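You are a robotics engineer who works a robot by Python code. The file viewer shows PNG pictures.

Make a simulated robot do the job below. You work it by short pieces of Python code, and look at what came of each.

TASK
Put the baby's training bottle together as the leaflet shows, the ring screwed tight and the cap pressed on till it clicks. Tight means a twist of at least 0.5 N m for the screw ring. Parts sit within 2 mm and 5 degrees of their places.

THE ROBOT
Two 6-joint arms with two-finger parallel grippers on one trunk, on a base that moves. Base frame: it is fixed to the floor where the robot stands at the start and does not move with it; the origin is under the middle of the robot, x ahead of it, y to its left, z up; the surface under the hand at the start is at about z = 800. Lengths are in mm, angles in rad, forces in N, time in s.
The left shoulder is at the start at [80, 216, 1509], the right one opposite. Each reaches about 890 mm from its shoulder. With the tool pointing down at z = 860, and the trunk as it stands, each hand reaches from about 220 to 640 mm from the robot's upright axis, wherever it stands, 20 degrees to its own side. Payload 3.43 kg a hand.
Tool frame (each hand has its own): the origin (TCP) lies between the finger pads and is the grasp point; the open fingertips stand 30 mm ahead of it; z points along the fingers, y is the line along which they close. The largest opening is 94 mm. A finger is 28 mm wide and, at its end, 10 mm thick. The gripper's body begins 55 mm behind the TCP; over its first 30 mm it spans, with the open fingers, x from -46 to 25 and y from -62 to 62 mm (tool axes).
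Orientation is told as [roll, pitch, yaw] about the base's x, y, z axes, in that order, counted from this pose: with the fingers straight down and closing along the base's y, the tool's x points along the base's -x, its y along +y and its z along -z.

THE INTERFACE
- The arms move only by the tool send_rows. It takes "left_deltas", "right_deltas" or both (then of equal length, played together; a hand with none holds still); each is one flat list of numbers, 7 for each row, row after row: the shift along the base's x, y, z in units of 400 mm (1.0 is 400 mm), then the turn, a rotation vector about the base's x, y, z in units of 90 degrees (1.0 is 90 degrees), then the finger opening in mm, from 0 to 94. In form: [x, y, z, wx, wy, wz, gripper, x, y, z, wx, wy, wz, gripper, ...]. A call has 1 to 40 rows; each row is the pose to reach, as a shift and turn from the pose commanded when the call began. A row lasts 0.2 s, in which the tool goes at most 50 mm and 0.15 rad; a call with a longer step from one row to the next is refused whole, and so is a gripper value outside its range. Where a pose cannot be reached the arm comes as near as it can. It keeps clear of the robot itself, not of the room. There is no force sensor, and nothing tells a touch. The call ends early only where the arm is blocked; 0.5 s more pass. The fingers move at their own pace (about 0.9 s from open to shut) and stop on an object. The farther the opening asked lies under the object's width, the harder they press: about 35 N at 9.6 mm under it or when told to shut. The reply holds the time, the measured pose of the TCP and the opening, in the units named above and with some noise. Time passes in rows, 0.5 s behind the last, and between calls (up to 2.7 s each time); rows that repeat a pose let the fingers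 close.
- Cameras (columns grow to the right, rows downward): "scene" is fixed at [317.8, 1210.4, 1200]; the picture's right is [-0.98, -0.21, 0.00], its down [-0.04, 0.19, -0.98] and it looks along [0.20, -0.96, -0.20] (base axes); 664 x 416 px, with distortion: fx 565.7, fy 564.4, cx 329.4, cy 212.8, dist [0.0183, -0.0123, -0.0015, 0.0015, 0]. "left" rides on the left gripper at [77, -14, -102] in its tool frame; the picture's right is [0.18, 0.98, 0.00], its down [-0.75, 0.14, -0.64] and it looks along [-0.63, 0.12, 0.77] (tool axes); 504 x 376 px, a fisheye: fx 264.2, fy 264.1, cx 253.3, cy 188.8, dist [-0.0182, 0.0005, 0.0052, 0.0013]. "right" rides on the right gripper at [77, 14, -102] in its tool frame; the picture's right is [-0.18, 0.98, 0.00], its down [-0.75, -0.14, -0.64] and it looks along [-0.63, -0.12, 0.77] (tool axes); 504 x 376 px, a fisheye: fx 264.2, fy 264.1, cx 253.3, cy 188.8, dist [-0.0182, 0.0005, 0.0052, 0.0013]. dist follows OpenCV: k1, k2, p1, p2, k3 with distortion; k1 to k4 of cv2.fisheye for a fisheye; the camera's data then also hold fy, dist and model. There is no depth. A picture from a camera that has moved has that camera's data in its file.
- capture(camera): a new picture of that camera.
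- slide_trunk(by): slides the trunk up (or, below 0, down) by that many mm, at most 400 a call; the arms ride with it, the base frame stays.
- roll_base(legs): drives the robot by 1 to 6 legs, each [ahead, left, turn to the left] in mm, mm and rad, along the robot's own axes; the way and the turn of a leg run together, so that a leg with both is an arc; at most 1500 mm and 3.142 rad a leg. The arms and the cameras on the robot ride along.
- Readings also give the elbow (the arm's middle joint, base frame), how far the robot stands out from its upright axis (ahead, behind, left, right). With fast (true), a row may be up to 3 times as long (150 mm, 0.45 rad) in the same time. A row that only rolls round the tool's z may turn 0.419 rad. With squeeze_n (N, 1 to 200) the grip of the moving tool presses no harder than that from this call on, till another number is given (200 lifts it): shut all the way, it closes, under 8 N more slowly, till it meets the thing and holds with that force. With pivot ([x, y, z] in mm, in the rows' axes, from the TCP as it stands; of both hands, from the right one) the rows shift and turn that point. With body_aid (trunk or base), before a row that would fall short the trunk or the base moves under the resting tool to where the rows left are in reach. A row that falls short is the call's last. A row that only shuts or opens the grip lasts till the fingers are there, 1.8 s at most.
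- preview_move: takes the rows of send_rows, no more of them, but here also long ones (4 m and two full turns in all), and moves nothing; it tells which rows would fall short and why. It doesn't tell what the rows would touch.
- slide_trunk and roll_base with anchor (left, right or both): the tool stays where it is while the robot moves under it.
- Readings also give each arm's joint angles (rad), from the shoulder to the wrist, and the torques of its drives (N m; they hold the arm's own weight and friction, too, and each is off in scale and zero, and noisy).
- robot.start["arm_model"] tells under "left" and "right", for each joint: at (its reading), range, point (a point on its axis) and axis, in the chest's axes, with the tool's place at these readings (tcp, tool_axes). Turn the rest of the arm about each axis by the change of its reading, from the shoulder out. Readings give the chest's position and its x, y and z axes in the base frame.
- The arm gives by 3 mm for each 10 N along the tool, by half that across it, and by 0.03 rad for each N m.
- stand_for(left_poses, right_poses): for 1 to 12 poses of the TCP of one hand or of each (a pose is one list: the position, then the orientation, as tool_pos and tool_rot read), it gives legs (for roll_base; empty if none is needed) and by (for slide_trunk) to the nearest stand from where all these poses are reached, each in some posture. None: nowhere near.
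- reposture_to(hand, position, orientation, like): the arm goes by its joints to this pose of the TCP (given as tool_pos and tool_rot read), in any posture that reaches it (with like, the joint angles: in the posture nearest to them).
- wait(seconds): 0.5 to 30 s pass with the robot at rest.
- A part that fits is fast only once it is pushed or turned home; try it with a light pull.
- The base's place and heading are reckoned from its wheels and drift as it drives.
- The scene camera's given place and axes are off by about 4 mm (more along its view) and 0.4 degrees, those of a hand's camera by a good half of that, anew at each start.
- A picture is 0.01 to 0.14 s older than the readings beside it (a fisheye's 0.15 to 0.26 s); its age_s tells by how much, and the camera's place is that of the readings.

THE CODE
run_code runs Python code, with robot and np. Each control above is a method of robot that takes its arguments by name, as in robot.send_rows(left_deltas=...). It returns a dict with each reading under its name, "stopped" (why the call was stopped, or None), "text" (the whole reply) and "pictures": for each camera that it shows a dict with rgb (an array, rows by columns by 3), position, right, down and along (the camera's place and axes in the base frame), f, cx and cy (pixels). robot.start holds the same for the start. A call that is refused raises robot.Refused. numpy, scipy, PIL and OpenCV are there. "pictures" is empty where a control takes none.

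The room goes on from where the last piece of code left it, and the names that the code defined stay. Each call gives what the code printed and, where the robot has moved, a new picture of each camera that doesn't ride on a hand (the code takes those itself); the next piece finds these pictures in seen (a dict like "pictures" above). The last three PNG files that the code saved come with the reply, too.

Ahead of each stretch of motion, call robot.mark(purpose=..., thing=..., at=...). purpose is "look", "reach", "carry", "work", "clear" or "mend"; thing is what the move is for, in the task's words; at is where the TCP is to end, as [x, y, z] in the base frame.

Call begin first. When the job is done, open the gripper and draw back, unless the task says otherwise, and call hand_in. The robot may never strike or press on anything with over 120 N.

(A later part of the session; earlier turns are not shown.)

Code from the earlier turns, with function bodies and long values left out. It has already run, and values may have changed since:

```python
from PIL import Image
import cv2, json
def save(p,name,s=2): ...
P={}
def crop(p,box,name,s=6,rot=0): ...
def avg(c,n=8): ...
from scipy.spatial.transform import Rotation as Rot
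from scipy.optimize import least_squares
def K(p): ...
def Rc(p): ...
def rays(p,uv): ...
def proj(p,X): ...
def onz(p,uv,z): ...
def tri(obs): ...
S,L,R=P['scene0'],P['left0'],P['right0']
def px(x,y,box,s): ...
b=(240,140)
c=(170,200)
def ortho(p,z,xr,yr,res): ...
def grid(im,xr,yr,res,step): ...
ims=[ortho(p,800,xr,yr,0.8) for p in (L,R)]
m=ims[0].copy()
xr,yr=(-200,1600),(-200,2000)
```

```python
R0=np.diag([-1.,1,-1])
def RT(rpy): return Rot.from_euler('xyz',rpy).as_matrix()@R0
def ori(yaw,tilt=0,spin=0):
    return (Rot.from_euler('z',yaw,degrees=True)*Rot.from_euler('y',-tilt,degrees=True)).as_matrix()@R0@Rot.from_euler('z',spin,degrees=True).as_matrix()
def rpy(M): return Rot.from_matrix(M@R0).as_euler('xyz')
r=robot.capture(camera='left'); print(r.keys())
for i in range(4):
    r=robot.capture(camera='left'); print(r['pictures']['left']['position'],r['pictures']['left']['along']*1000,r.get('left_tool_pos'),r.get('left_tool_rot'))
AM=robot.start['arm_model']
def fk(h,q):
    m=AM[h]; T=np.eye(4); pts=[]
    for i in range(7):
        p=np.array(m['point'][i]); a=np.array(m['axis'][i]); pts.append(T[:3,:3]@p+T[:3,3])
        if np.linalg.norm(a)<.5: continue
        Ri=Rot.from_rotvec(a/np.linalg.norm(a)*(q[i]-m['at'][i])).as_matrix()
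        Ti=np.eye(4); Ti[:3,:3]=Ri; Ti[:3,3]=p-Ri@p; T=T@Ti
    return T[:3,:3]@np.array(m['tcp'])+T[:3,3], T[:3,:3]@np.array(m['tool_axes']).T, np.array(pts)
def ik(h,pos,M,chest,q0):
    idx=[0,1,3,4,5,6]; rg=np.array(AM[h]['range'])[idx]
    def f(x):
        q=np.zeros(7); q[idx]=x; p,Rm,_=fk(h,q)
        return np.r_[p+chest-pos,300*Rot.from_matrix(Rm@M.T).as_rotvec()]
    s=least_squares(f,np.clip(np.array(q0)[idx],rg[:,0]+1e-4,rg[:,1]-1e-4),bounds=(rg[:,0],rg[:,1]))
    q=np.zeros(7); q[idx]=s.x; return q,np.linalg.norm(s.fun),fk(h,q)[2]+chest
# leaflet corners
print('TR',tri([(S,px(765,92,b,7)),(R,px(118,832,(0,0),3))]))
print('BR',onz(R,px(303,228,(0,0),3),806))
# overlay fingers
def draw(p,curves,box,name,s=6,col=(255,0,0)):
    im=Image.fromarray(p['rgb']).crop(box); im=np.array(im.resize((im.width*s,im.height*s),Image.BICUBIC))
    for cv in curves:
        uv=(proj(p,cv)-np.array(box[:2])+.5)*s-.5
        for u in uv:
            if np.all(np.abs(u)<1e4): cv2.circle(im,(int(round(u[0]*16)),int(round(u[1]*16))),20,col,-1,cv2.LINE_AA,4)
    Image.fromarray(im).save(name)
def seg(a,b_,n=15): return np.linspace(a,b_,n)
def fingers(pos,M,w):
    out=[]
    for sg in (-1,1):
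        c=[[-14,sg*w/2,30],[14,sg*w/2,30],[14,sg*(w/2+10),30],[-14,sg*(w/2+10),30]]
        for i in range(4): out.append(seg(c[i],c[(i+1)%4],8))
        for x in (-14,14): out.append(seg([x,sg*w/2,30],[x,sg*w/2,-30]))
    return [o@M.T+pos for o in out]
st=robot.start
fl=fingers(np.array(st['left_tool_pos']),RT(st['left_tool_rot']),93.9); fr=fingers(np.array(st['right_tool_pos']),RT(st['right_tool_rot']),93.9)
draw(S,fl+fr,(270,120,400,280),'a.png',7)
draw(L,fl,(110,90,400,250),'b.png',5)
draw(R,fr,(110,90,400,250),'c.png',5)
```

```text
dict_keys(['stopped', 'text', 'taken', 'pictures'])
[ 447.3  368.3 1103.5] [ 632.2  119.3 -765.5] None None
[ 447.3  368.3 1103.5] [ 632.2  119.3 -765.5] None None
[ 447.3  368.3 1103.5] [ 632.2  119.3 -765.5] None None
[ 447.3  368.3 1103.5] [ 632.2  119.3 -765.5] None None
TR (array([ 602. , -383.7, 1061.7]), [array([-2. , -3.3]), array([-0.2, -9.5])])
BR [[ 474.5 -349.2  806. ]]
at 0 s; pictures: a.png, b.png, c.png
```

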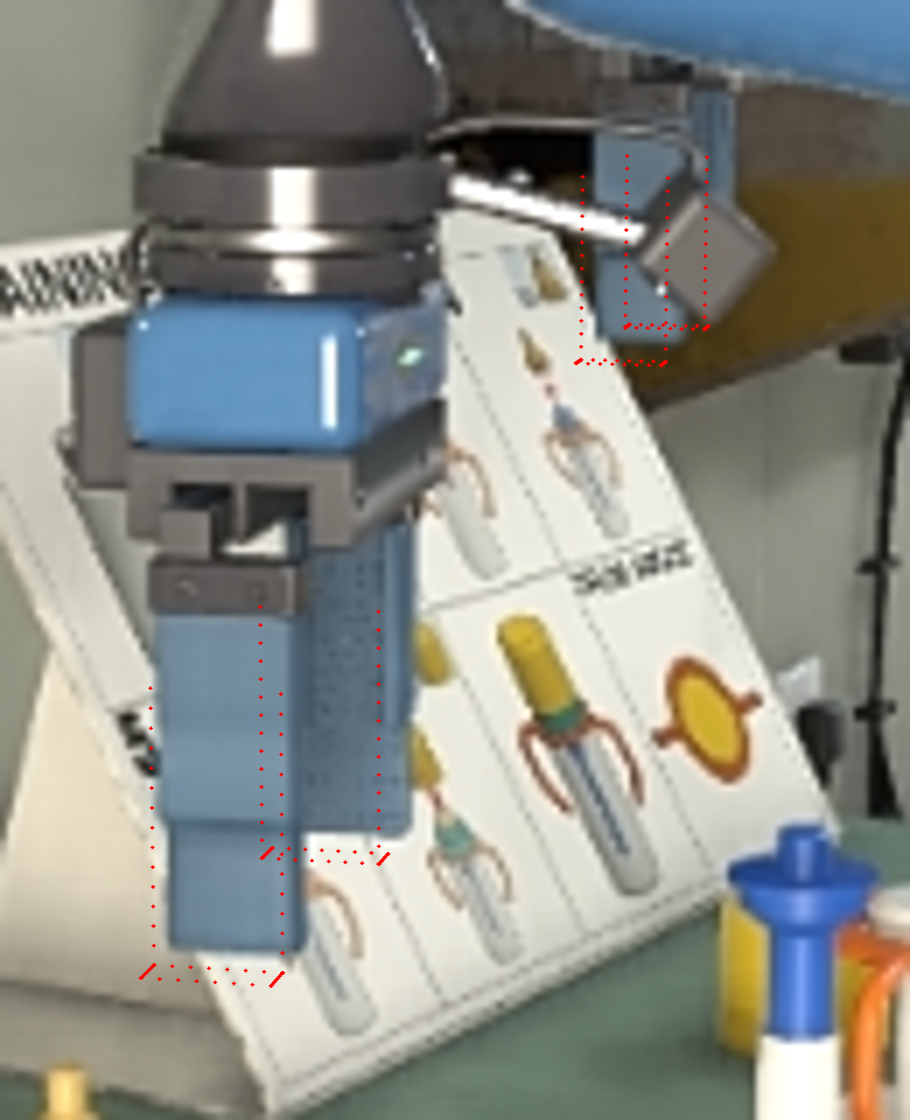

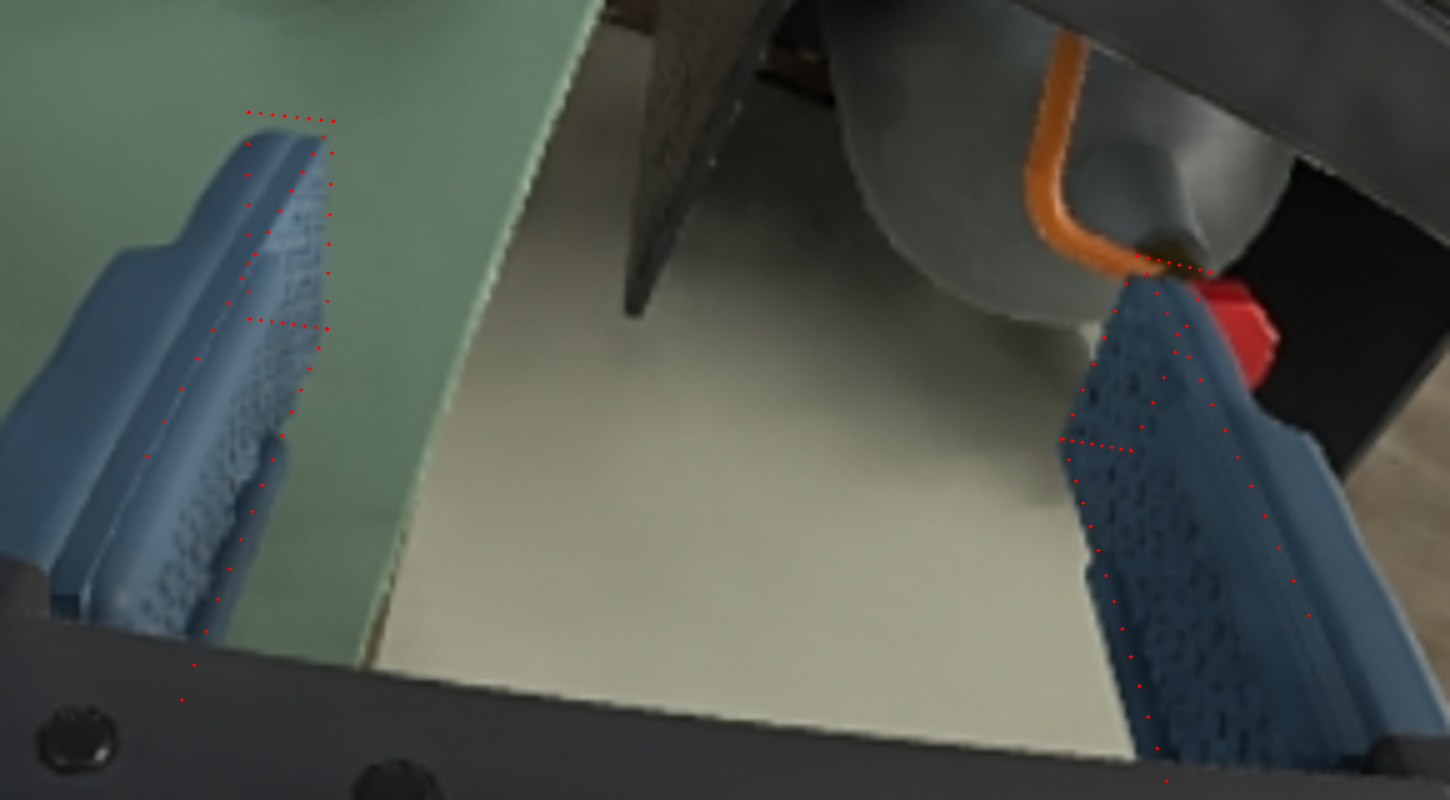

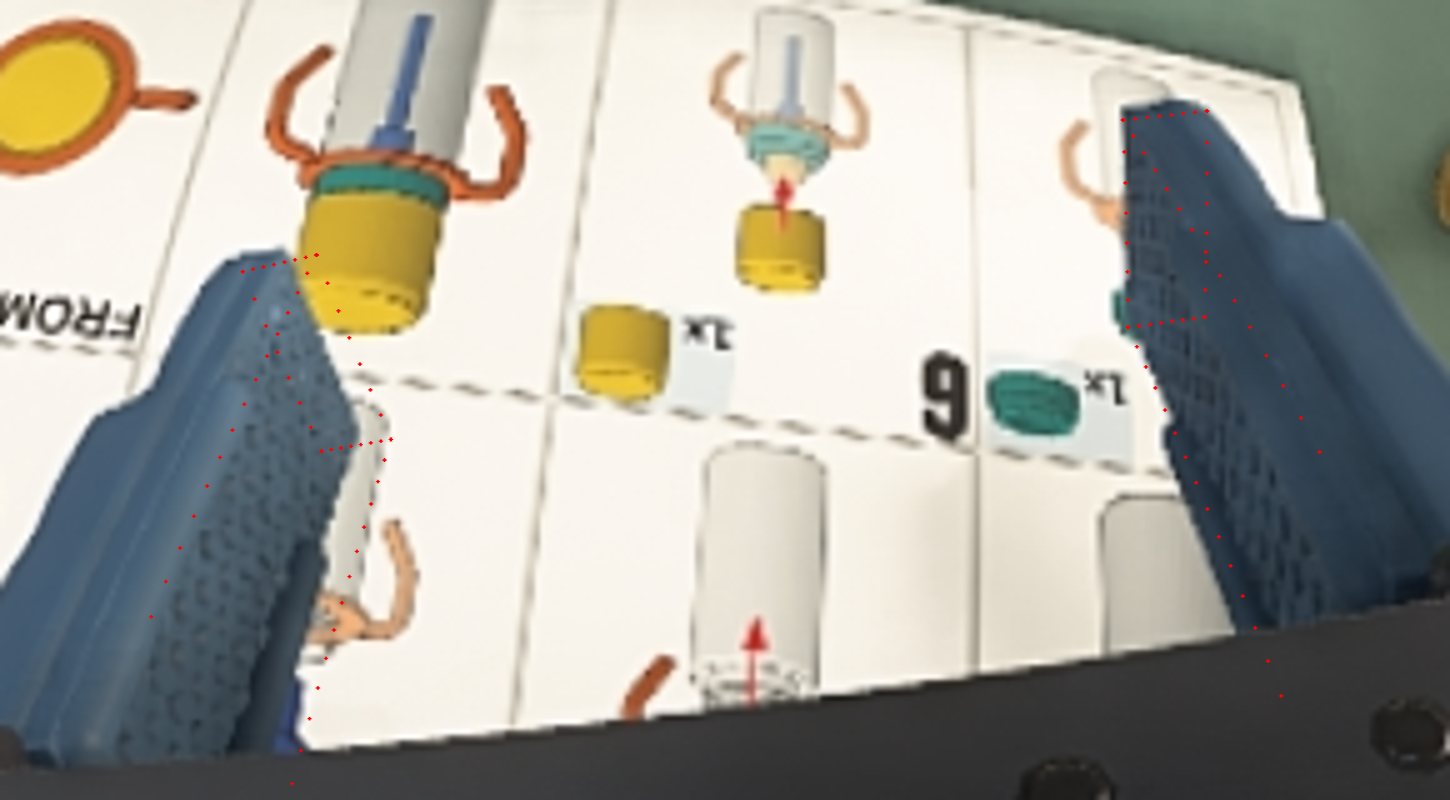

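```python
from scipy.interpolate import CubicSpline, PchipInterpolator
from scipy.spatial.transform import RotationSpline
state={'r':robot.start}
cmd={h:[np.array(st[h+'_tool_pos']),R0.copy(),94.] for h in ('left','right')}
LOG=[]
def meas(h): r=state['r']; return np.array(r[h+'_tool_pos']),RT(r[h+'_tool_rot'])
def path(h,wps,n=None,vmax=40,wmax=0.125,start=None,ease=True):
    """wps: list of (pos,M,grip); smooth path from the commanded pose"""
    s0=start or cmd[h]
    W=[s0]+[list(w) for w in wps]
    for i in range(1,len(W)):
        for j in range(3):
            if W[i][j] is None: W[i][j]=W[i-1][j]
    pos=np.array([w[0] for w in W],float); rot=Rot.from_matrix([w[1] for w in W]); g=np.array([w[2] for w in W],float)
    d=np.maximum(np.hypot(np.linalg.norm(np.diff(pos,axis=0),axis=1)/vmax,(rot[1:]*rot[:-1].inv()).magnitude()/wmax),1e-3)
    t=np.r_[0,np.cumsum(d)]
    fp=PchipInterpolator(t,pos); fr_=RotationSpline(t,rot) if len(W)>2 else None
    def at(tt):
        if fr_ is None: rr=Rot.from_rotvec(np.outer(tt/t[-1],(rot[1]*rot[0].inv()).as_rotvec()))*rot[0]
        else: rr=fr_(tt)
        return fp(tt),rr,np.interp(tt,t,g)
    def make(n):
        u=np.arange(n+1)/n
        if ease and n>2:
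            a=min(0.3,2.5/n); v=1/(1-a)
            u=np.where(u<a,v*u*u/(2*a),np.where(u>1-a,1-v*(1-u)**2/(2*a),v*(u-a/2)))
        return at(np.clip(u*t[-1],0,t[-1]))
    if n is None:
        for n in range(1,200):
            p_,r_,g_=make(n)
            if np.linalg.norm(np.diff(p_,axis=0),axis=1).max()<=vmax and (r_[1:]*r_[:-1].inv()).magnitude().max()<=wmax: break
    p_,r_,g_=make(n)
    return [[p_[i],r_[i].as_matrix(),float(g_[i])] for i in range(1,n+1)]
def flat(h,rows):
    p0,M0,_=cmd[h]; out=[]
    for p,M,g in rows: out+=list((p-p0)/400)+list(Rot.from_matrix(M@M0.T).as_rotvec()/(np.pi/2))+[float(np.clip(g,0,94))]
    return [float(x) for x in out]
def report(r):
    state['r']=r; LOG.append({k:v for k,v in r.items() if k!='pictures'})
    print('t',r.get('clock'),'stopped',r['stopped'],'trunk',r['trunk travel left (down, up)'],'base',r['robot x, y, heading'])
    for h in ('left','right'):
        p,M=meas(h)
        print(h,p,'err',p-cmd[h][0],'roterr(mrad)',1000*Rot.from_matrix(M@cmd[h][1].T).as_rotvec(),'w',r[h+'_width'],'q',r[h+'_joint angles'],'tq',r[h+'_joint torques'])
def send(left=None,right=None,**kw):
    rows={h:v for h,v in (('left',left),('right',right)) if v}
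    n=max(len(v) for v in rows.values())
    for h in rows: rows[h]=rows[h]+[rows[h][-1]]*(n-len(rows[h]))
    r=robot.send_rows(**{h+'_deltas':flat(h,v) for h,v in rows.items()},**kw)
    for h in rows: cmd[h]=[np.array(rows[h][-1][0]),np.array(rows[h][-1][1]),rows[h][-1][2]]
    report(r)
    if r['stopped']: print(r['text'])
    return r
def preview(left=None,right=None):
    rows={h:v for h,v in (('left',left),('right',right)) if v}
    n=max(len(v) for v in rows.values())
    for h in rows: rows[h]=rows[h]+[rows[h][-1]]*(n-len(rows[h]))
    print(n,'rows:',robot.preview_move(**{h+'_deltas':flat(h,v) for h,v in rows.items()})['text'])
def trunk(by,**kw):
    r=robot.slide_trunk(by=by,**kw)
    for h in cmd:
        if kw.get('anchor') not in (h,'both'): cmd[h][0]=cmd[h][0]+np.array([0,0,by])
    report(r); return r
def check(h,rows,dz=0,every=1,q=None):
    q=q if q is not None else state['r'][h+'_joint angles']; ch=np.array(state['r']['chest position'])+[0,0,dz]
    for i,(p,M,g) in enumerate(rows):
        q,e,pts=ik(h,p,M,ch,q)
        if i%every==0 or i==len(rows)-1 or e>1: print(i,p,'e%.1f'%e,'q',np.degrees(q).round(0),'elb',pts[3].round(0),'wr',pts[5].round(0))
    return q
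V=lambda *a: np.array(a,float)
G=V(815,100,893); Mg=ori(-30,50); pre=G-90*Mg[:,2]
rows=path('left',[(pre+V(0,0,185),Mg,94)])
q=check('left',rows,every=3); preview(left=rows)
q=check('left',[[pre,Mg,94],[G,Mg,94],[G+V(-20,15,50),Mg,94],[V(700,180,955),ori(-55,50),0],[V(580,140,950),ori(-85,50),0],[V(538,95,893),ori(-98,50),0],[V(550,165,950),ori(-98,45),0],[V(655,129,920),ori(-90,0),0],[V(655,129,855),ori(-90,0),0]],dz=-185,q=q)
```

```text
0 [ 529.8  378.6 1004. ] e0.0 q [  20.   20.    0.   82.    1. -101.  -21.] elb [ 227.  270. 1180.] wr [ 526.  380. 1209.]
3 [ 591.6  311.7 1040.2] e0.0 q [ 14.  20.   0.  86.   8. -94. -20.] elb [ 237.  254. 1183.] wr [ 543.  329. 1239.]
6 [ 664.3  232.9 1082.7] e0.0 q [  7.  24.   0.  85.  15. -82. -23.] elb [ 259.  237. 1193.] wr [ 569.  275. 1259.]
9 [ 735.9  155.5 1124.5] e0.0 q [  1.  30.   0.  77.  23. -66. -30.] elb [ 292.  220. 1213.] wr [ 607.  226. 1267.]
11 [ 755.3  134.5 1135.9] e0.0 q [ -0.  32.   0.  73.  26. -62. -33.] elb [ 303.  214. 1221.] wr [ 619.  213. 1268.]
12 rows: every row is in reach
0 [755.3 134.5 950.9] e0.0 q [ -0.  32.   0.  73.  26. -62. -33.] elb [ 303.  214. 1036.] wr [ 619.  213. 1083.]
1 [815. 100. 893.] e0.0 q [ -4.  47.   0.  35.  32. -40. -43.] elb [ 370.  198. 1104.] wr [ 679.  179. 1025.]
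2 [795. 115. 943.] e0.0 q [ -2.  40.   0.  58.  26. -54. -35.] elb [ 340.  206. 1069.] wr [ 659.  194. 1075.]
3 [700. 180. 955.] e0.0 q [ 10.  32.   0.  74.  44. -82. -62.] elb [ 299.  254. 1036.] wr [ 610.  309. 1087.]
4 [580. 140. 950.] e0.0 q [   9.   24.    0.   86.   53. -106.  -77.] elb [ 259.  245. 1008.] wr [ 566.  296. 1082.]
5 [538.  95. 893.] e0.0 q [   4.   21.    0.   81.   51. -107.  -89.] elb [242. 227. 998.] wr [ 560.  250. 1025.]
6 [550. 165. 950.] e15.2 q [  10.   25.    0.   85.   49. -115.  -88.] elb [ 264.  249. 1011.] wr [ 569.  305. 1086.]
7 [655. 129. 920.] e0.0 q [  -9.   41.    0.   65.    0. -106.  -81.] elb [ 343.  176. 1075.] wr [ 655.  129. 1125.]
8 [655. 129. 855.] e0.0 q [ -9.  40.   0.  55.   0. -95. -81.] elb [ 339.  176. 1071.] wr [ 655.  129. 1060.]
at 0 s; pictures: scene
```

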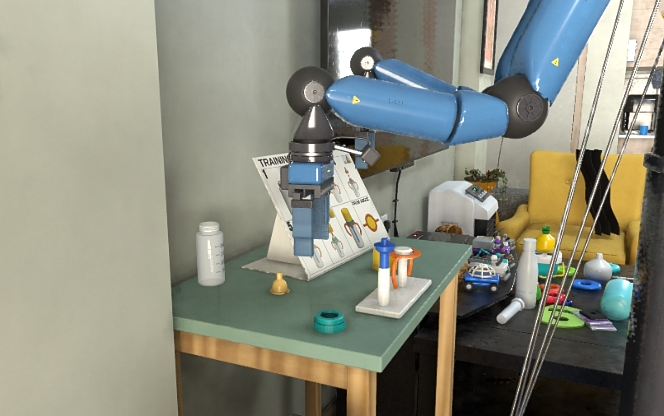

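```python
VIEWS=[]
def shot(c,tag,n=6):
    p=avg(c,n); p['cam']=c; p['tag']=tag
    if c!='scene': p['tool']=meas(c)
    p['tools']={h:meas(h) for h in ('left','right')}; p['w']={h:state['r'][h+'_width'] for h in ('left','right')}
    P[c+tag]=p; return p
for c_ in ('scene','left','right'):
    p=P[c_+'0']; p['cam']=c_; p['tag']='0'; p['tools']={h:meas(h) for h in ('left','right')}; p['w']={'left':93.9,'right':93.9}
robot.mark(purpose='reach',thing='bottle',at=[815,100,893])
send(left=path('left',[(pre+V(0,0,180),Mg,94)]))
for c_ in ('scene','left'): shot(c_,'1')
crop(P['scene1'],(240,140,440,340),'b.png',6); save(P['left1'],'a.png',3)
```

```text
t 3.6 stopped None trunk [-840.0, 0.0] base [2.7, -0.7, -0.001]
left [ 755.2  133.6 1129.4] err [-0.1 -0.9 -1.5] roterr(mrad) [0.3 1.8 3.8] w 93.9 q [-0.009, 0.552, 0.0, 1.251, 0.449, -1.045, -0.583] tq [0.58, 17.46, -0.09, 7.42, 0.37, 0.92, -0.09]
right [ 518.8 -116.  1071.7] err [0.4 0.6 1.9] roterr(mrad) [0. 0. 1.] w 93.9 q [-0.223, 0.311, 0.0, 1.689, 0.0, -1.998, 0.223] tq [-0.12, 13.66, 0.26, 5.89, 0.08, 0.01, -0.02]
at 4 s; pictures: scene, b.png, a.png
```

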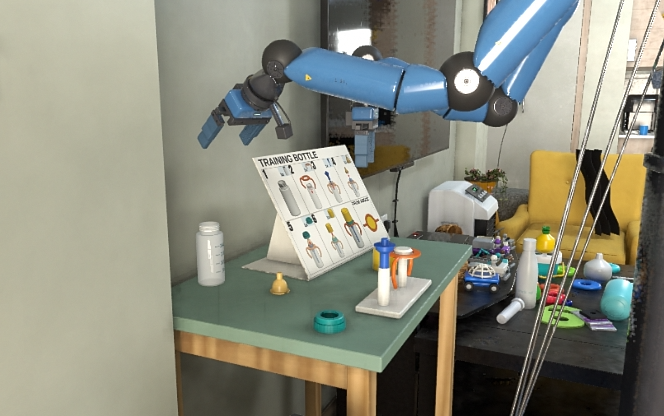

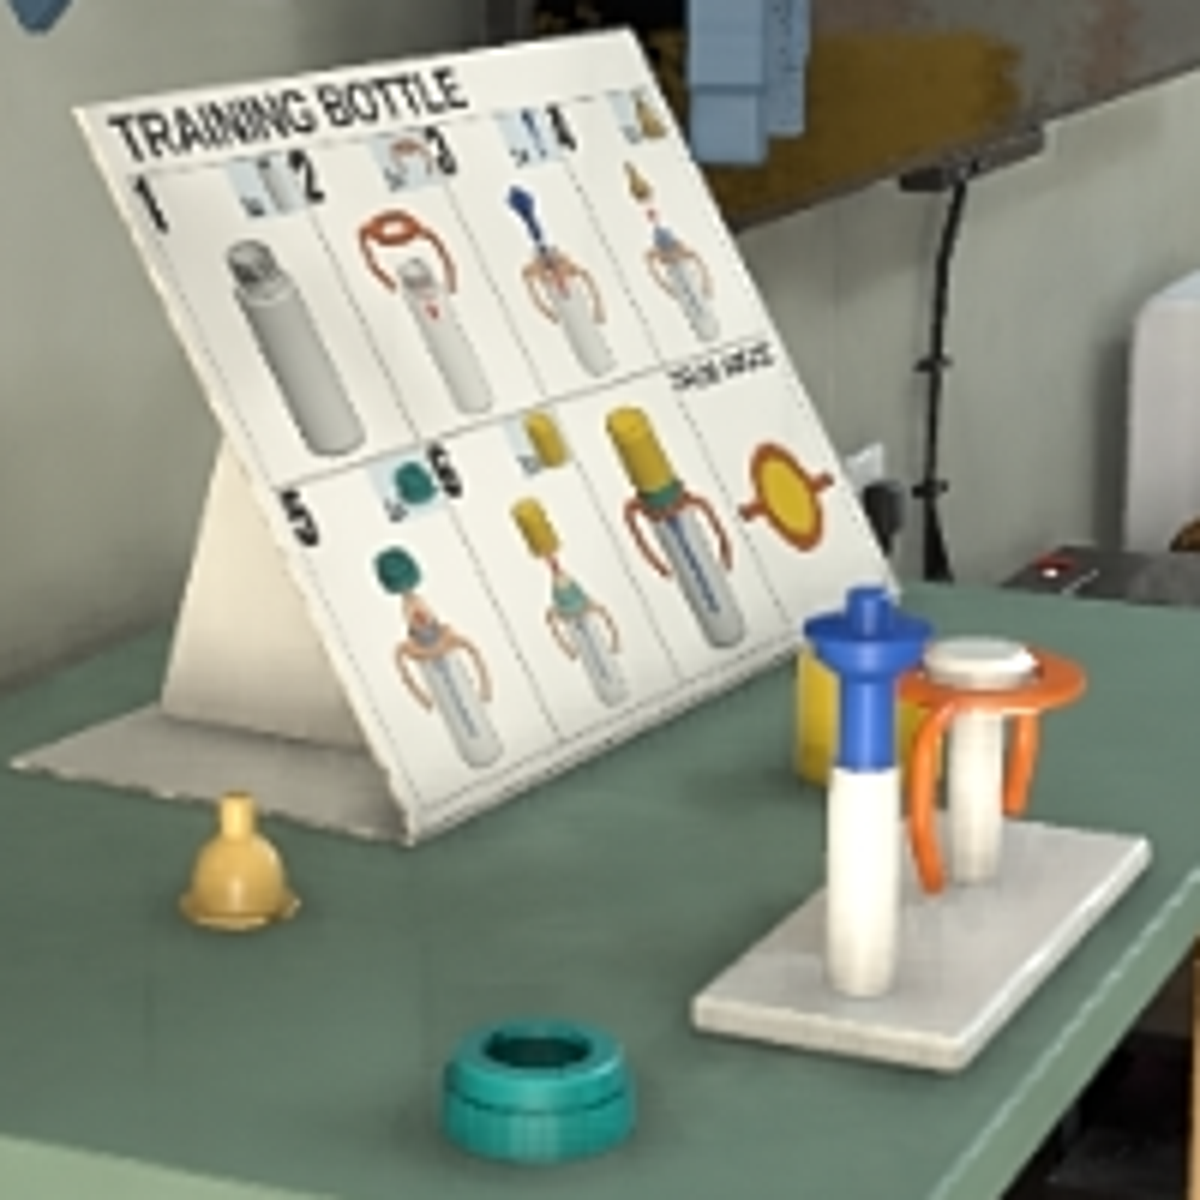

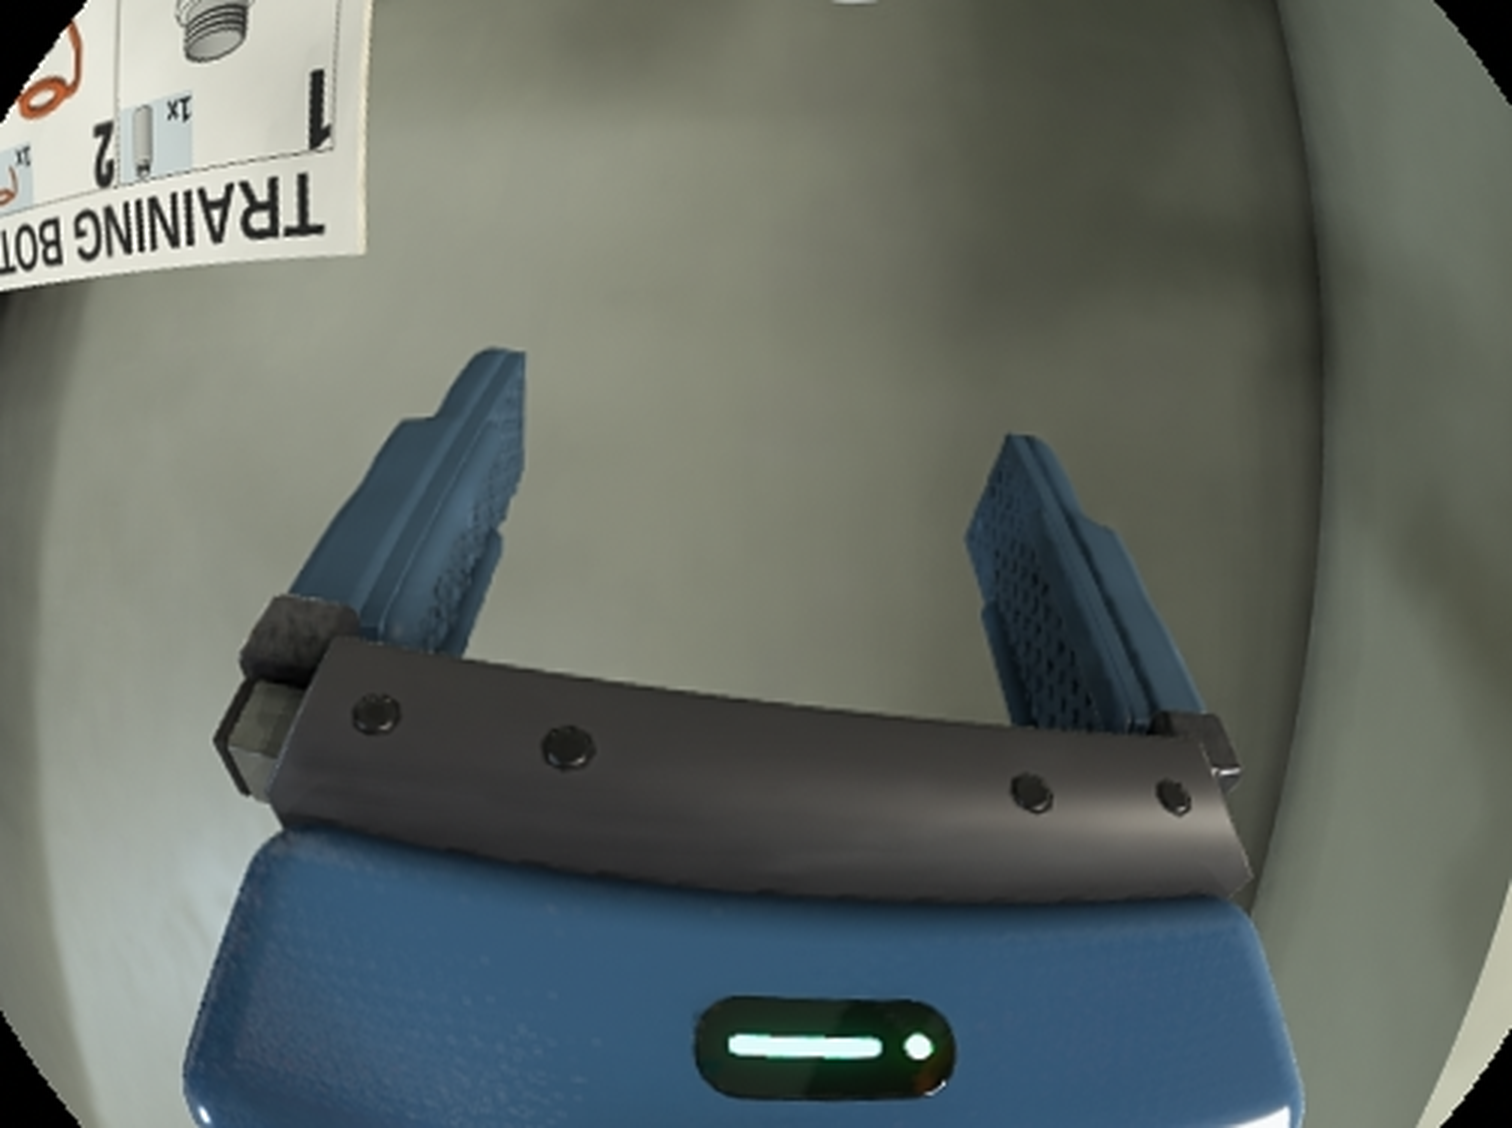

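```python
S1,L1=P['scene1'],P['left1']
print('TL',tri([(S1,px(75,104,b,6)),(L1,px(366,254,(0,0),3))]))
print('TR',tri([(S1,px(631,27,b,6)),(R,px(118,832,(0,0),3))]))
print(state['r']['chest position'],state['r']['stands out'],state['r']['text'])
print(L1['position'],meas('left')[0]+meas('left')[1]@V(77,-14,-102))
```

```text
TL (array([ 737.8,   35.2, 1078.4]), [array([-0.2, -0.2]), array([-0.3, -0.7])])
TR (array([ 605.5, -377.2, 1075.3]), [array([0.5, 0.7]), array([0.1, 2.1])])
[0.7, -0.3, 1514.1] [811.0, 332.0, 305.0, 304.0] clock: 3.6
left_tool_pos: [755.2, 133.6, 1129.4]
left_tool_rot: [-0.001, -0.871, -0.519]
left_width: 93.9
left_joint angles: [-0.009, 0.552, 0.0, 1.251, 0.449, -1.045, -0.583]
left_joint torques: [0.58, 17.46, -0.09, 7.42, 0.37, 0.92, -0.09]
left_elbow: [302.8, 213.7, 1219.9]
right_tool_pos: [518.8, -116.0, 1071.7]
right_tool_rot: [0.0, 0.0, 0.001]
right_width: 93.9
right_joint angles: [-0.223, 0.311, 0.0, 1.689, 0.0, -1.998, 0.223]
right_joint torques: [-0.12, 13.66, 0.26, 5.89, 0.08, 0.01, -0.02]
right_elbow: [219.4, -184.7, 1176.7]
left joints allow a turn about the tool's z of: [2.269, -3.491]
trunk travel left (down, up): [-840.0, 0.0]
robot x, y, heading: [2.7, -0.7, -0.001]
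stands out: [811.0, 332.0, 305.0, 304.0]
chest position: [0.7, -0.3, 1514.1]
chest axes: [[1.0, 0.0, -0.0003], [0.0, 1.0, 0.0], [0.0003, 0.0, 1.0]]
[ 637.8  183.3 1137.2] [ 637.5  184.8 1136.2]
at 4 s; pictures: none, as the robot has not moved
```

```python
trunk(-180)
for c_ in ('scene','left','right'): shot(c_,'2')
save(P['left2'],'a.png',3); save(P['right2'],'b.png',3)
```

```text
t 6.4 stopped None trunk [-660.0, 180.0] base [2.7, -0.7, -0.001]
left [756.1 133.8 950.1] err [ 0.8 -0.7 -0.8] roterr(mrad) [0.3 1.8 3.8] w 93.9 q [-0.009, 0.552, 0.0, 1.25, 0.447, -1.044, -0.583] tq [0.09, 17.35, -0.17, 7.4, 0.44, 0.89, -0.15]
right [ 518.9 -116.2  893.1] err [0.5 0.4 3.3] roterr(mrad) [0. 0. 1.] w 93.9 q [-0.222, 0.309, 0.0, 1.688, 0.0, -1.998, 0.222] tq [-0.31, 13.2, 0.37, 5.47, 0.04, 0.13, 0.01]
at 6 s; pictures: scene, a.png, b.png
```

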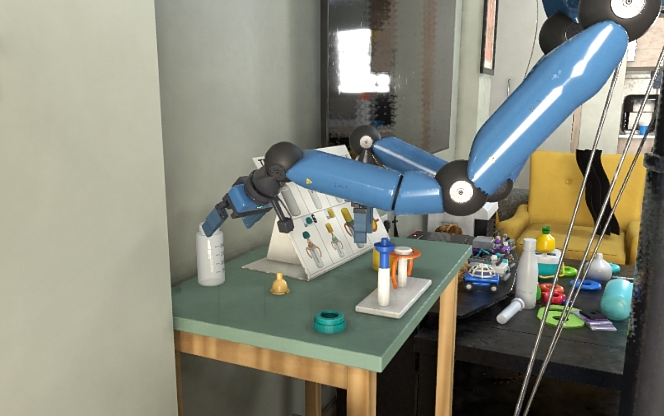

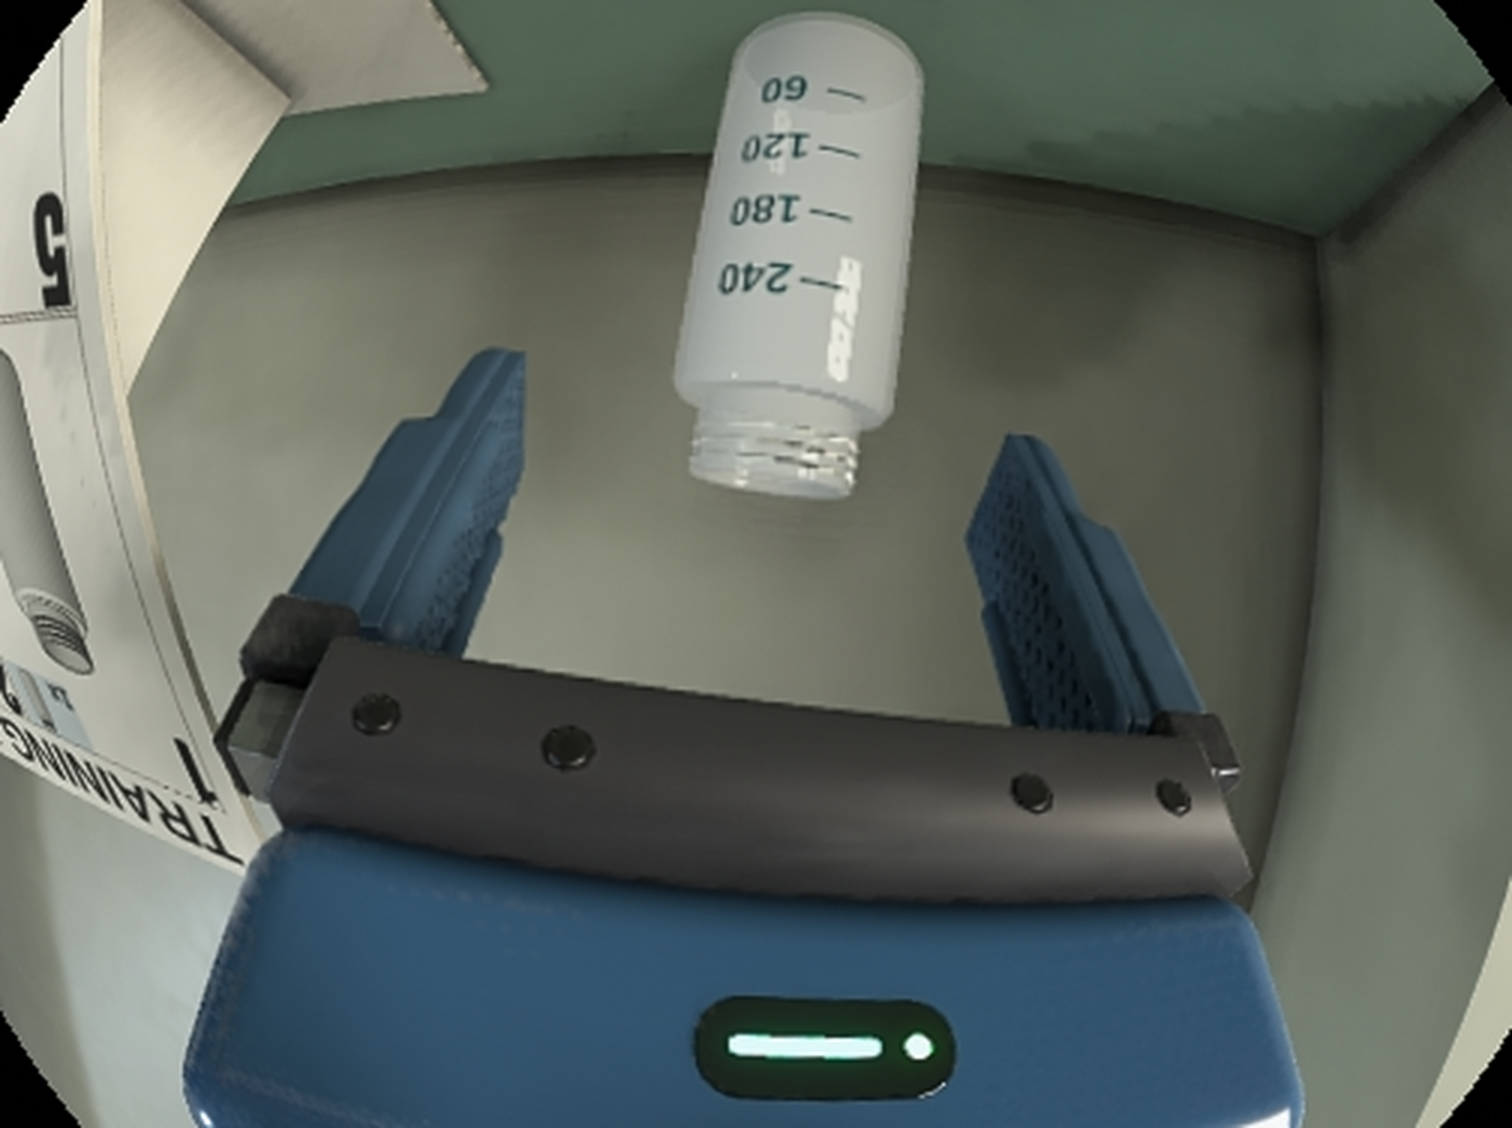

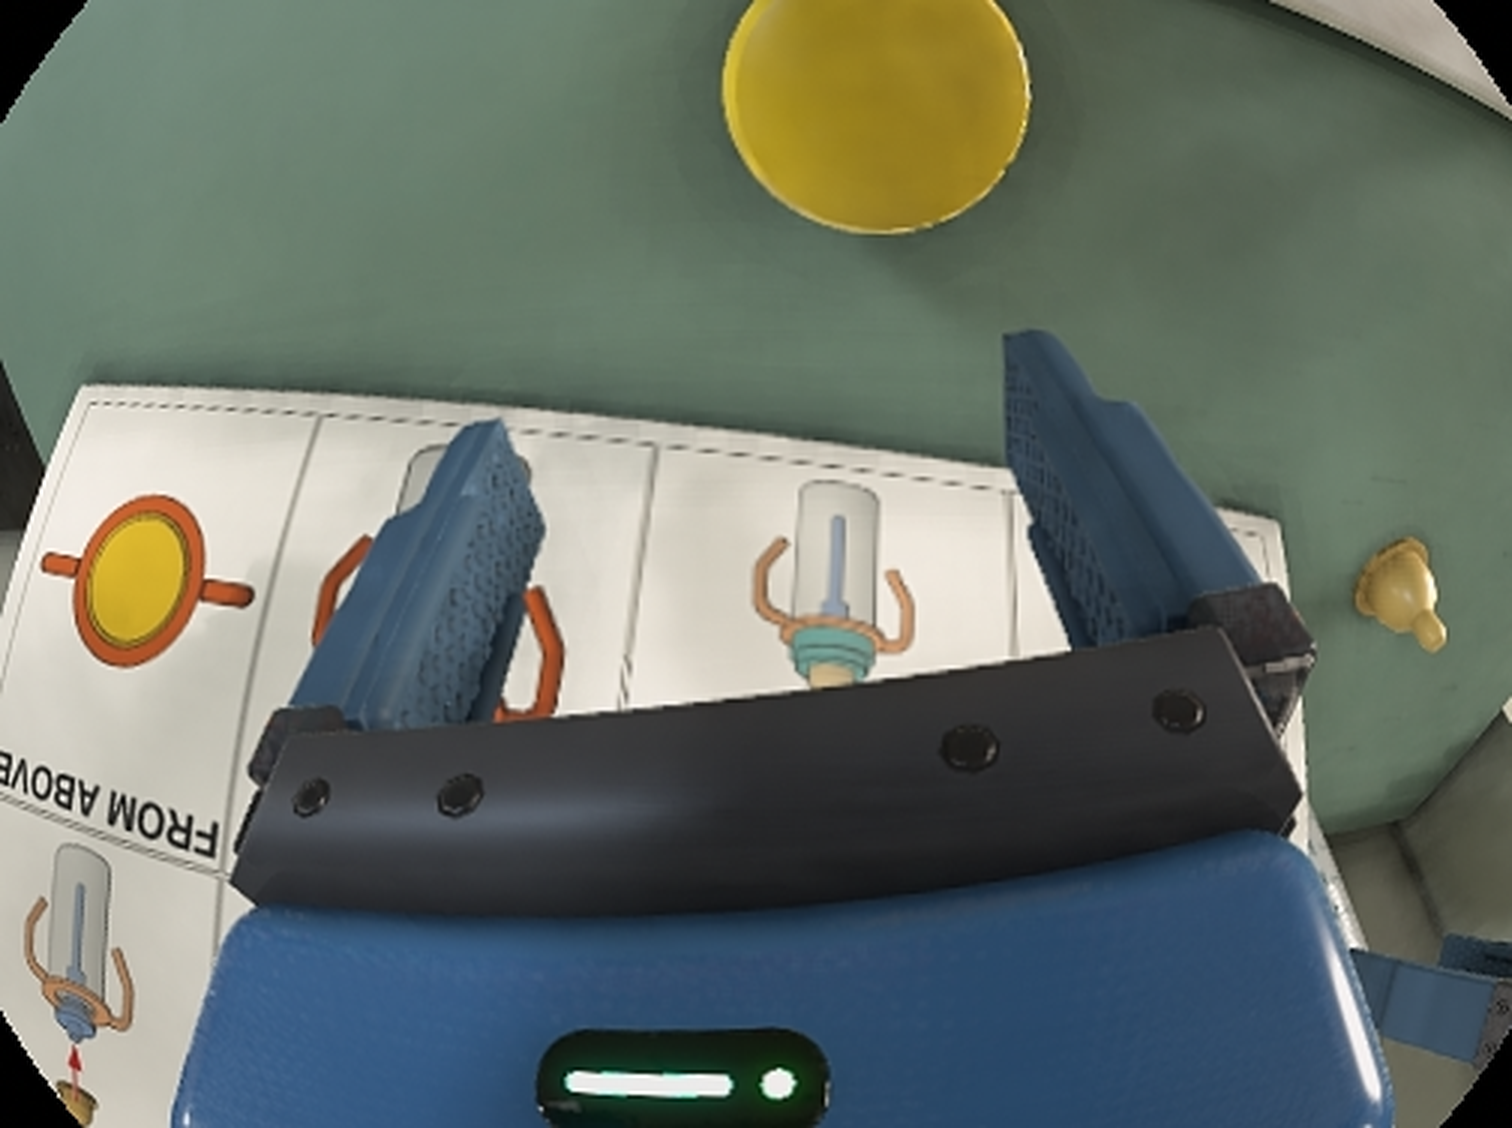

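```python
def montage(items,name,r=12,s=10,cols=6):
    tiles=[]
    for lab,p,uv in items:
        M=np.array([[s,0,-(uv[0]-r)*s],[0,s,-(uv[1]-r)*s]],float)
        t=cv2.warpAffine(p['rgb'],M,(2*r*s,2*r*s),flags=cv2.INTER_CUBIC)
        c0=r*s
        for d in ((1,0),(-1,0),(0,1),(0,-1)): cv2.line(t,(c0+d[0]*6,c0+d[1]*6),(c0+d[0]*20,c0+d[1]*20),(255,0,0),1)
        cv2.putText(t,lab,(3,14),0,0.45,(255,0,255),1); t[0]=255;t[:,0]=255; tiles.append(t)
    while len(tiles)%cols: tiles.append(np.zeros_like(tiles[0]))
    Image.fromarray(np.vstack([np.hstack(tiles[i:i+cols]) for i in range(0,len(tiles),cols)])).save(name)
o=(0,0)
OBS={ # world points
 'BL':{'scene1':px(412,846,b,6),'left0':px(110,357,o,3),'right0':px(1110,321,o,3),'right2':px(1280,522,o,3)},
 'BR':{'right0':px(303,228,o,3),'right2':px(82,385,o,3)},
 'TL':{'scene1':px(75,104,b,6),'left1':px(366,254,o,3)},
 'TR':{'scene1':px(631,27,b,6),'right0':px(118,832,o,3)},
 'foot':{'scene1':px(8,766,b,6),'left0':px(119,590,o,3),'left2':px(488,90,o,3)},
 'tip':{'scene1':px(235,797,b,6),'left0':px(198,478,o,3),'right0':px(1251,413,o,3),'right2':px(1433,638,o,3)},
 'ring':{'scene1':px(538,1050,b,6),'left0':px(514,186,o,3),'right0':px(1474,166,o,3)},
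}
TOOL={ # tool points: name -> camera view -> uv
 'fa-':{'left1':px(526,352,o,3),'right0':px(501,419,o,3)},
 'fa+':{'left1':px(1006,434,o,3),'right0':px(1004,335,o,3)},
 'fb-':{'left1':px(524,468,o,3),'right0':px(546,522,o,3)},
 'fb+':{'left1':px(965,540,o,3)},
 's1-':{'left1':px(377,713,o,3),'right0':px(310,796,o,3)},
 's2-':{'left1':px(568,748,o,3),'right0':px(460,794,o,3)},
 's2+':{'left1':px(1033,792,o,3),'right0':px(970,748,o,3)},
 's1+':{'left1':px(1174,797,o,3),'right0':px(1178,710,o,3)},
}
montage([(k+' '+v,P[v],uv) for k in OBS for v,uv in OBS[k].items()],'a.png')
montage([(k+' '+v,P[v],uv) for k in TOOL for v,uv in TOOL[k].items()],'b.png')
crop(P['scene1'],(180,70,400,180),'c.png',7)
```

```text
at 6 s; pictures: a.png, b.png, c.png
```

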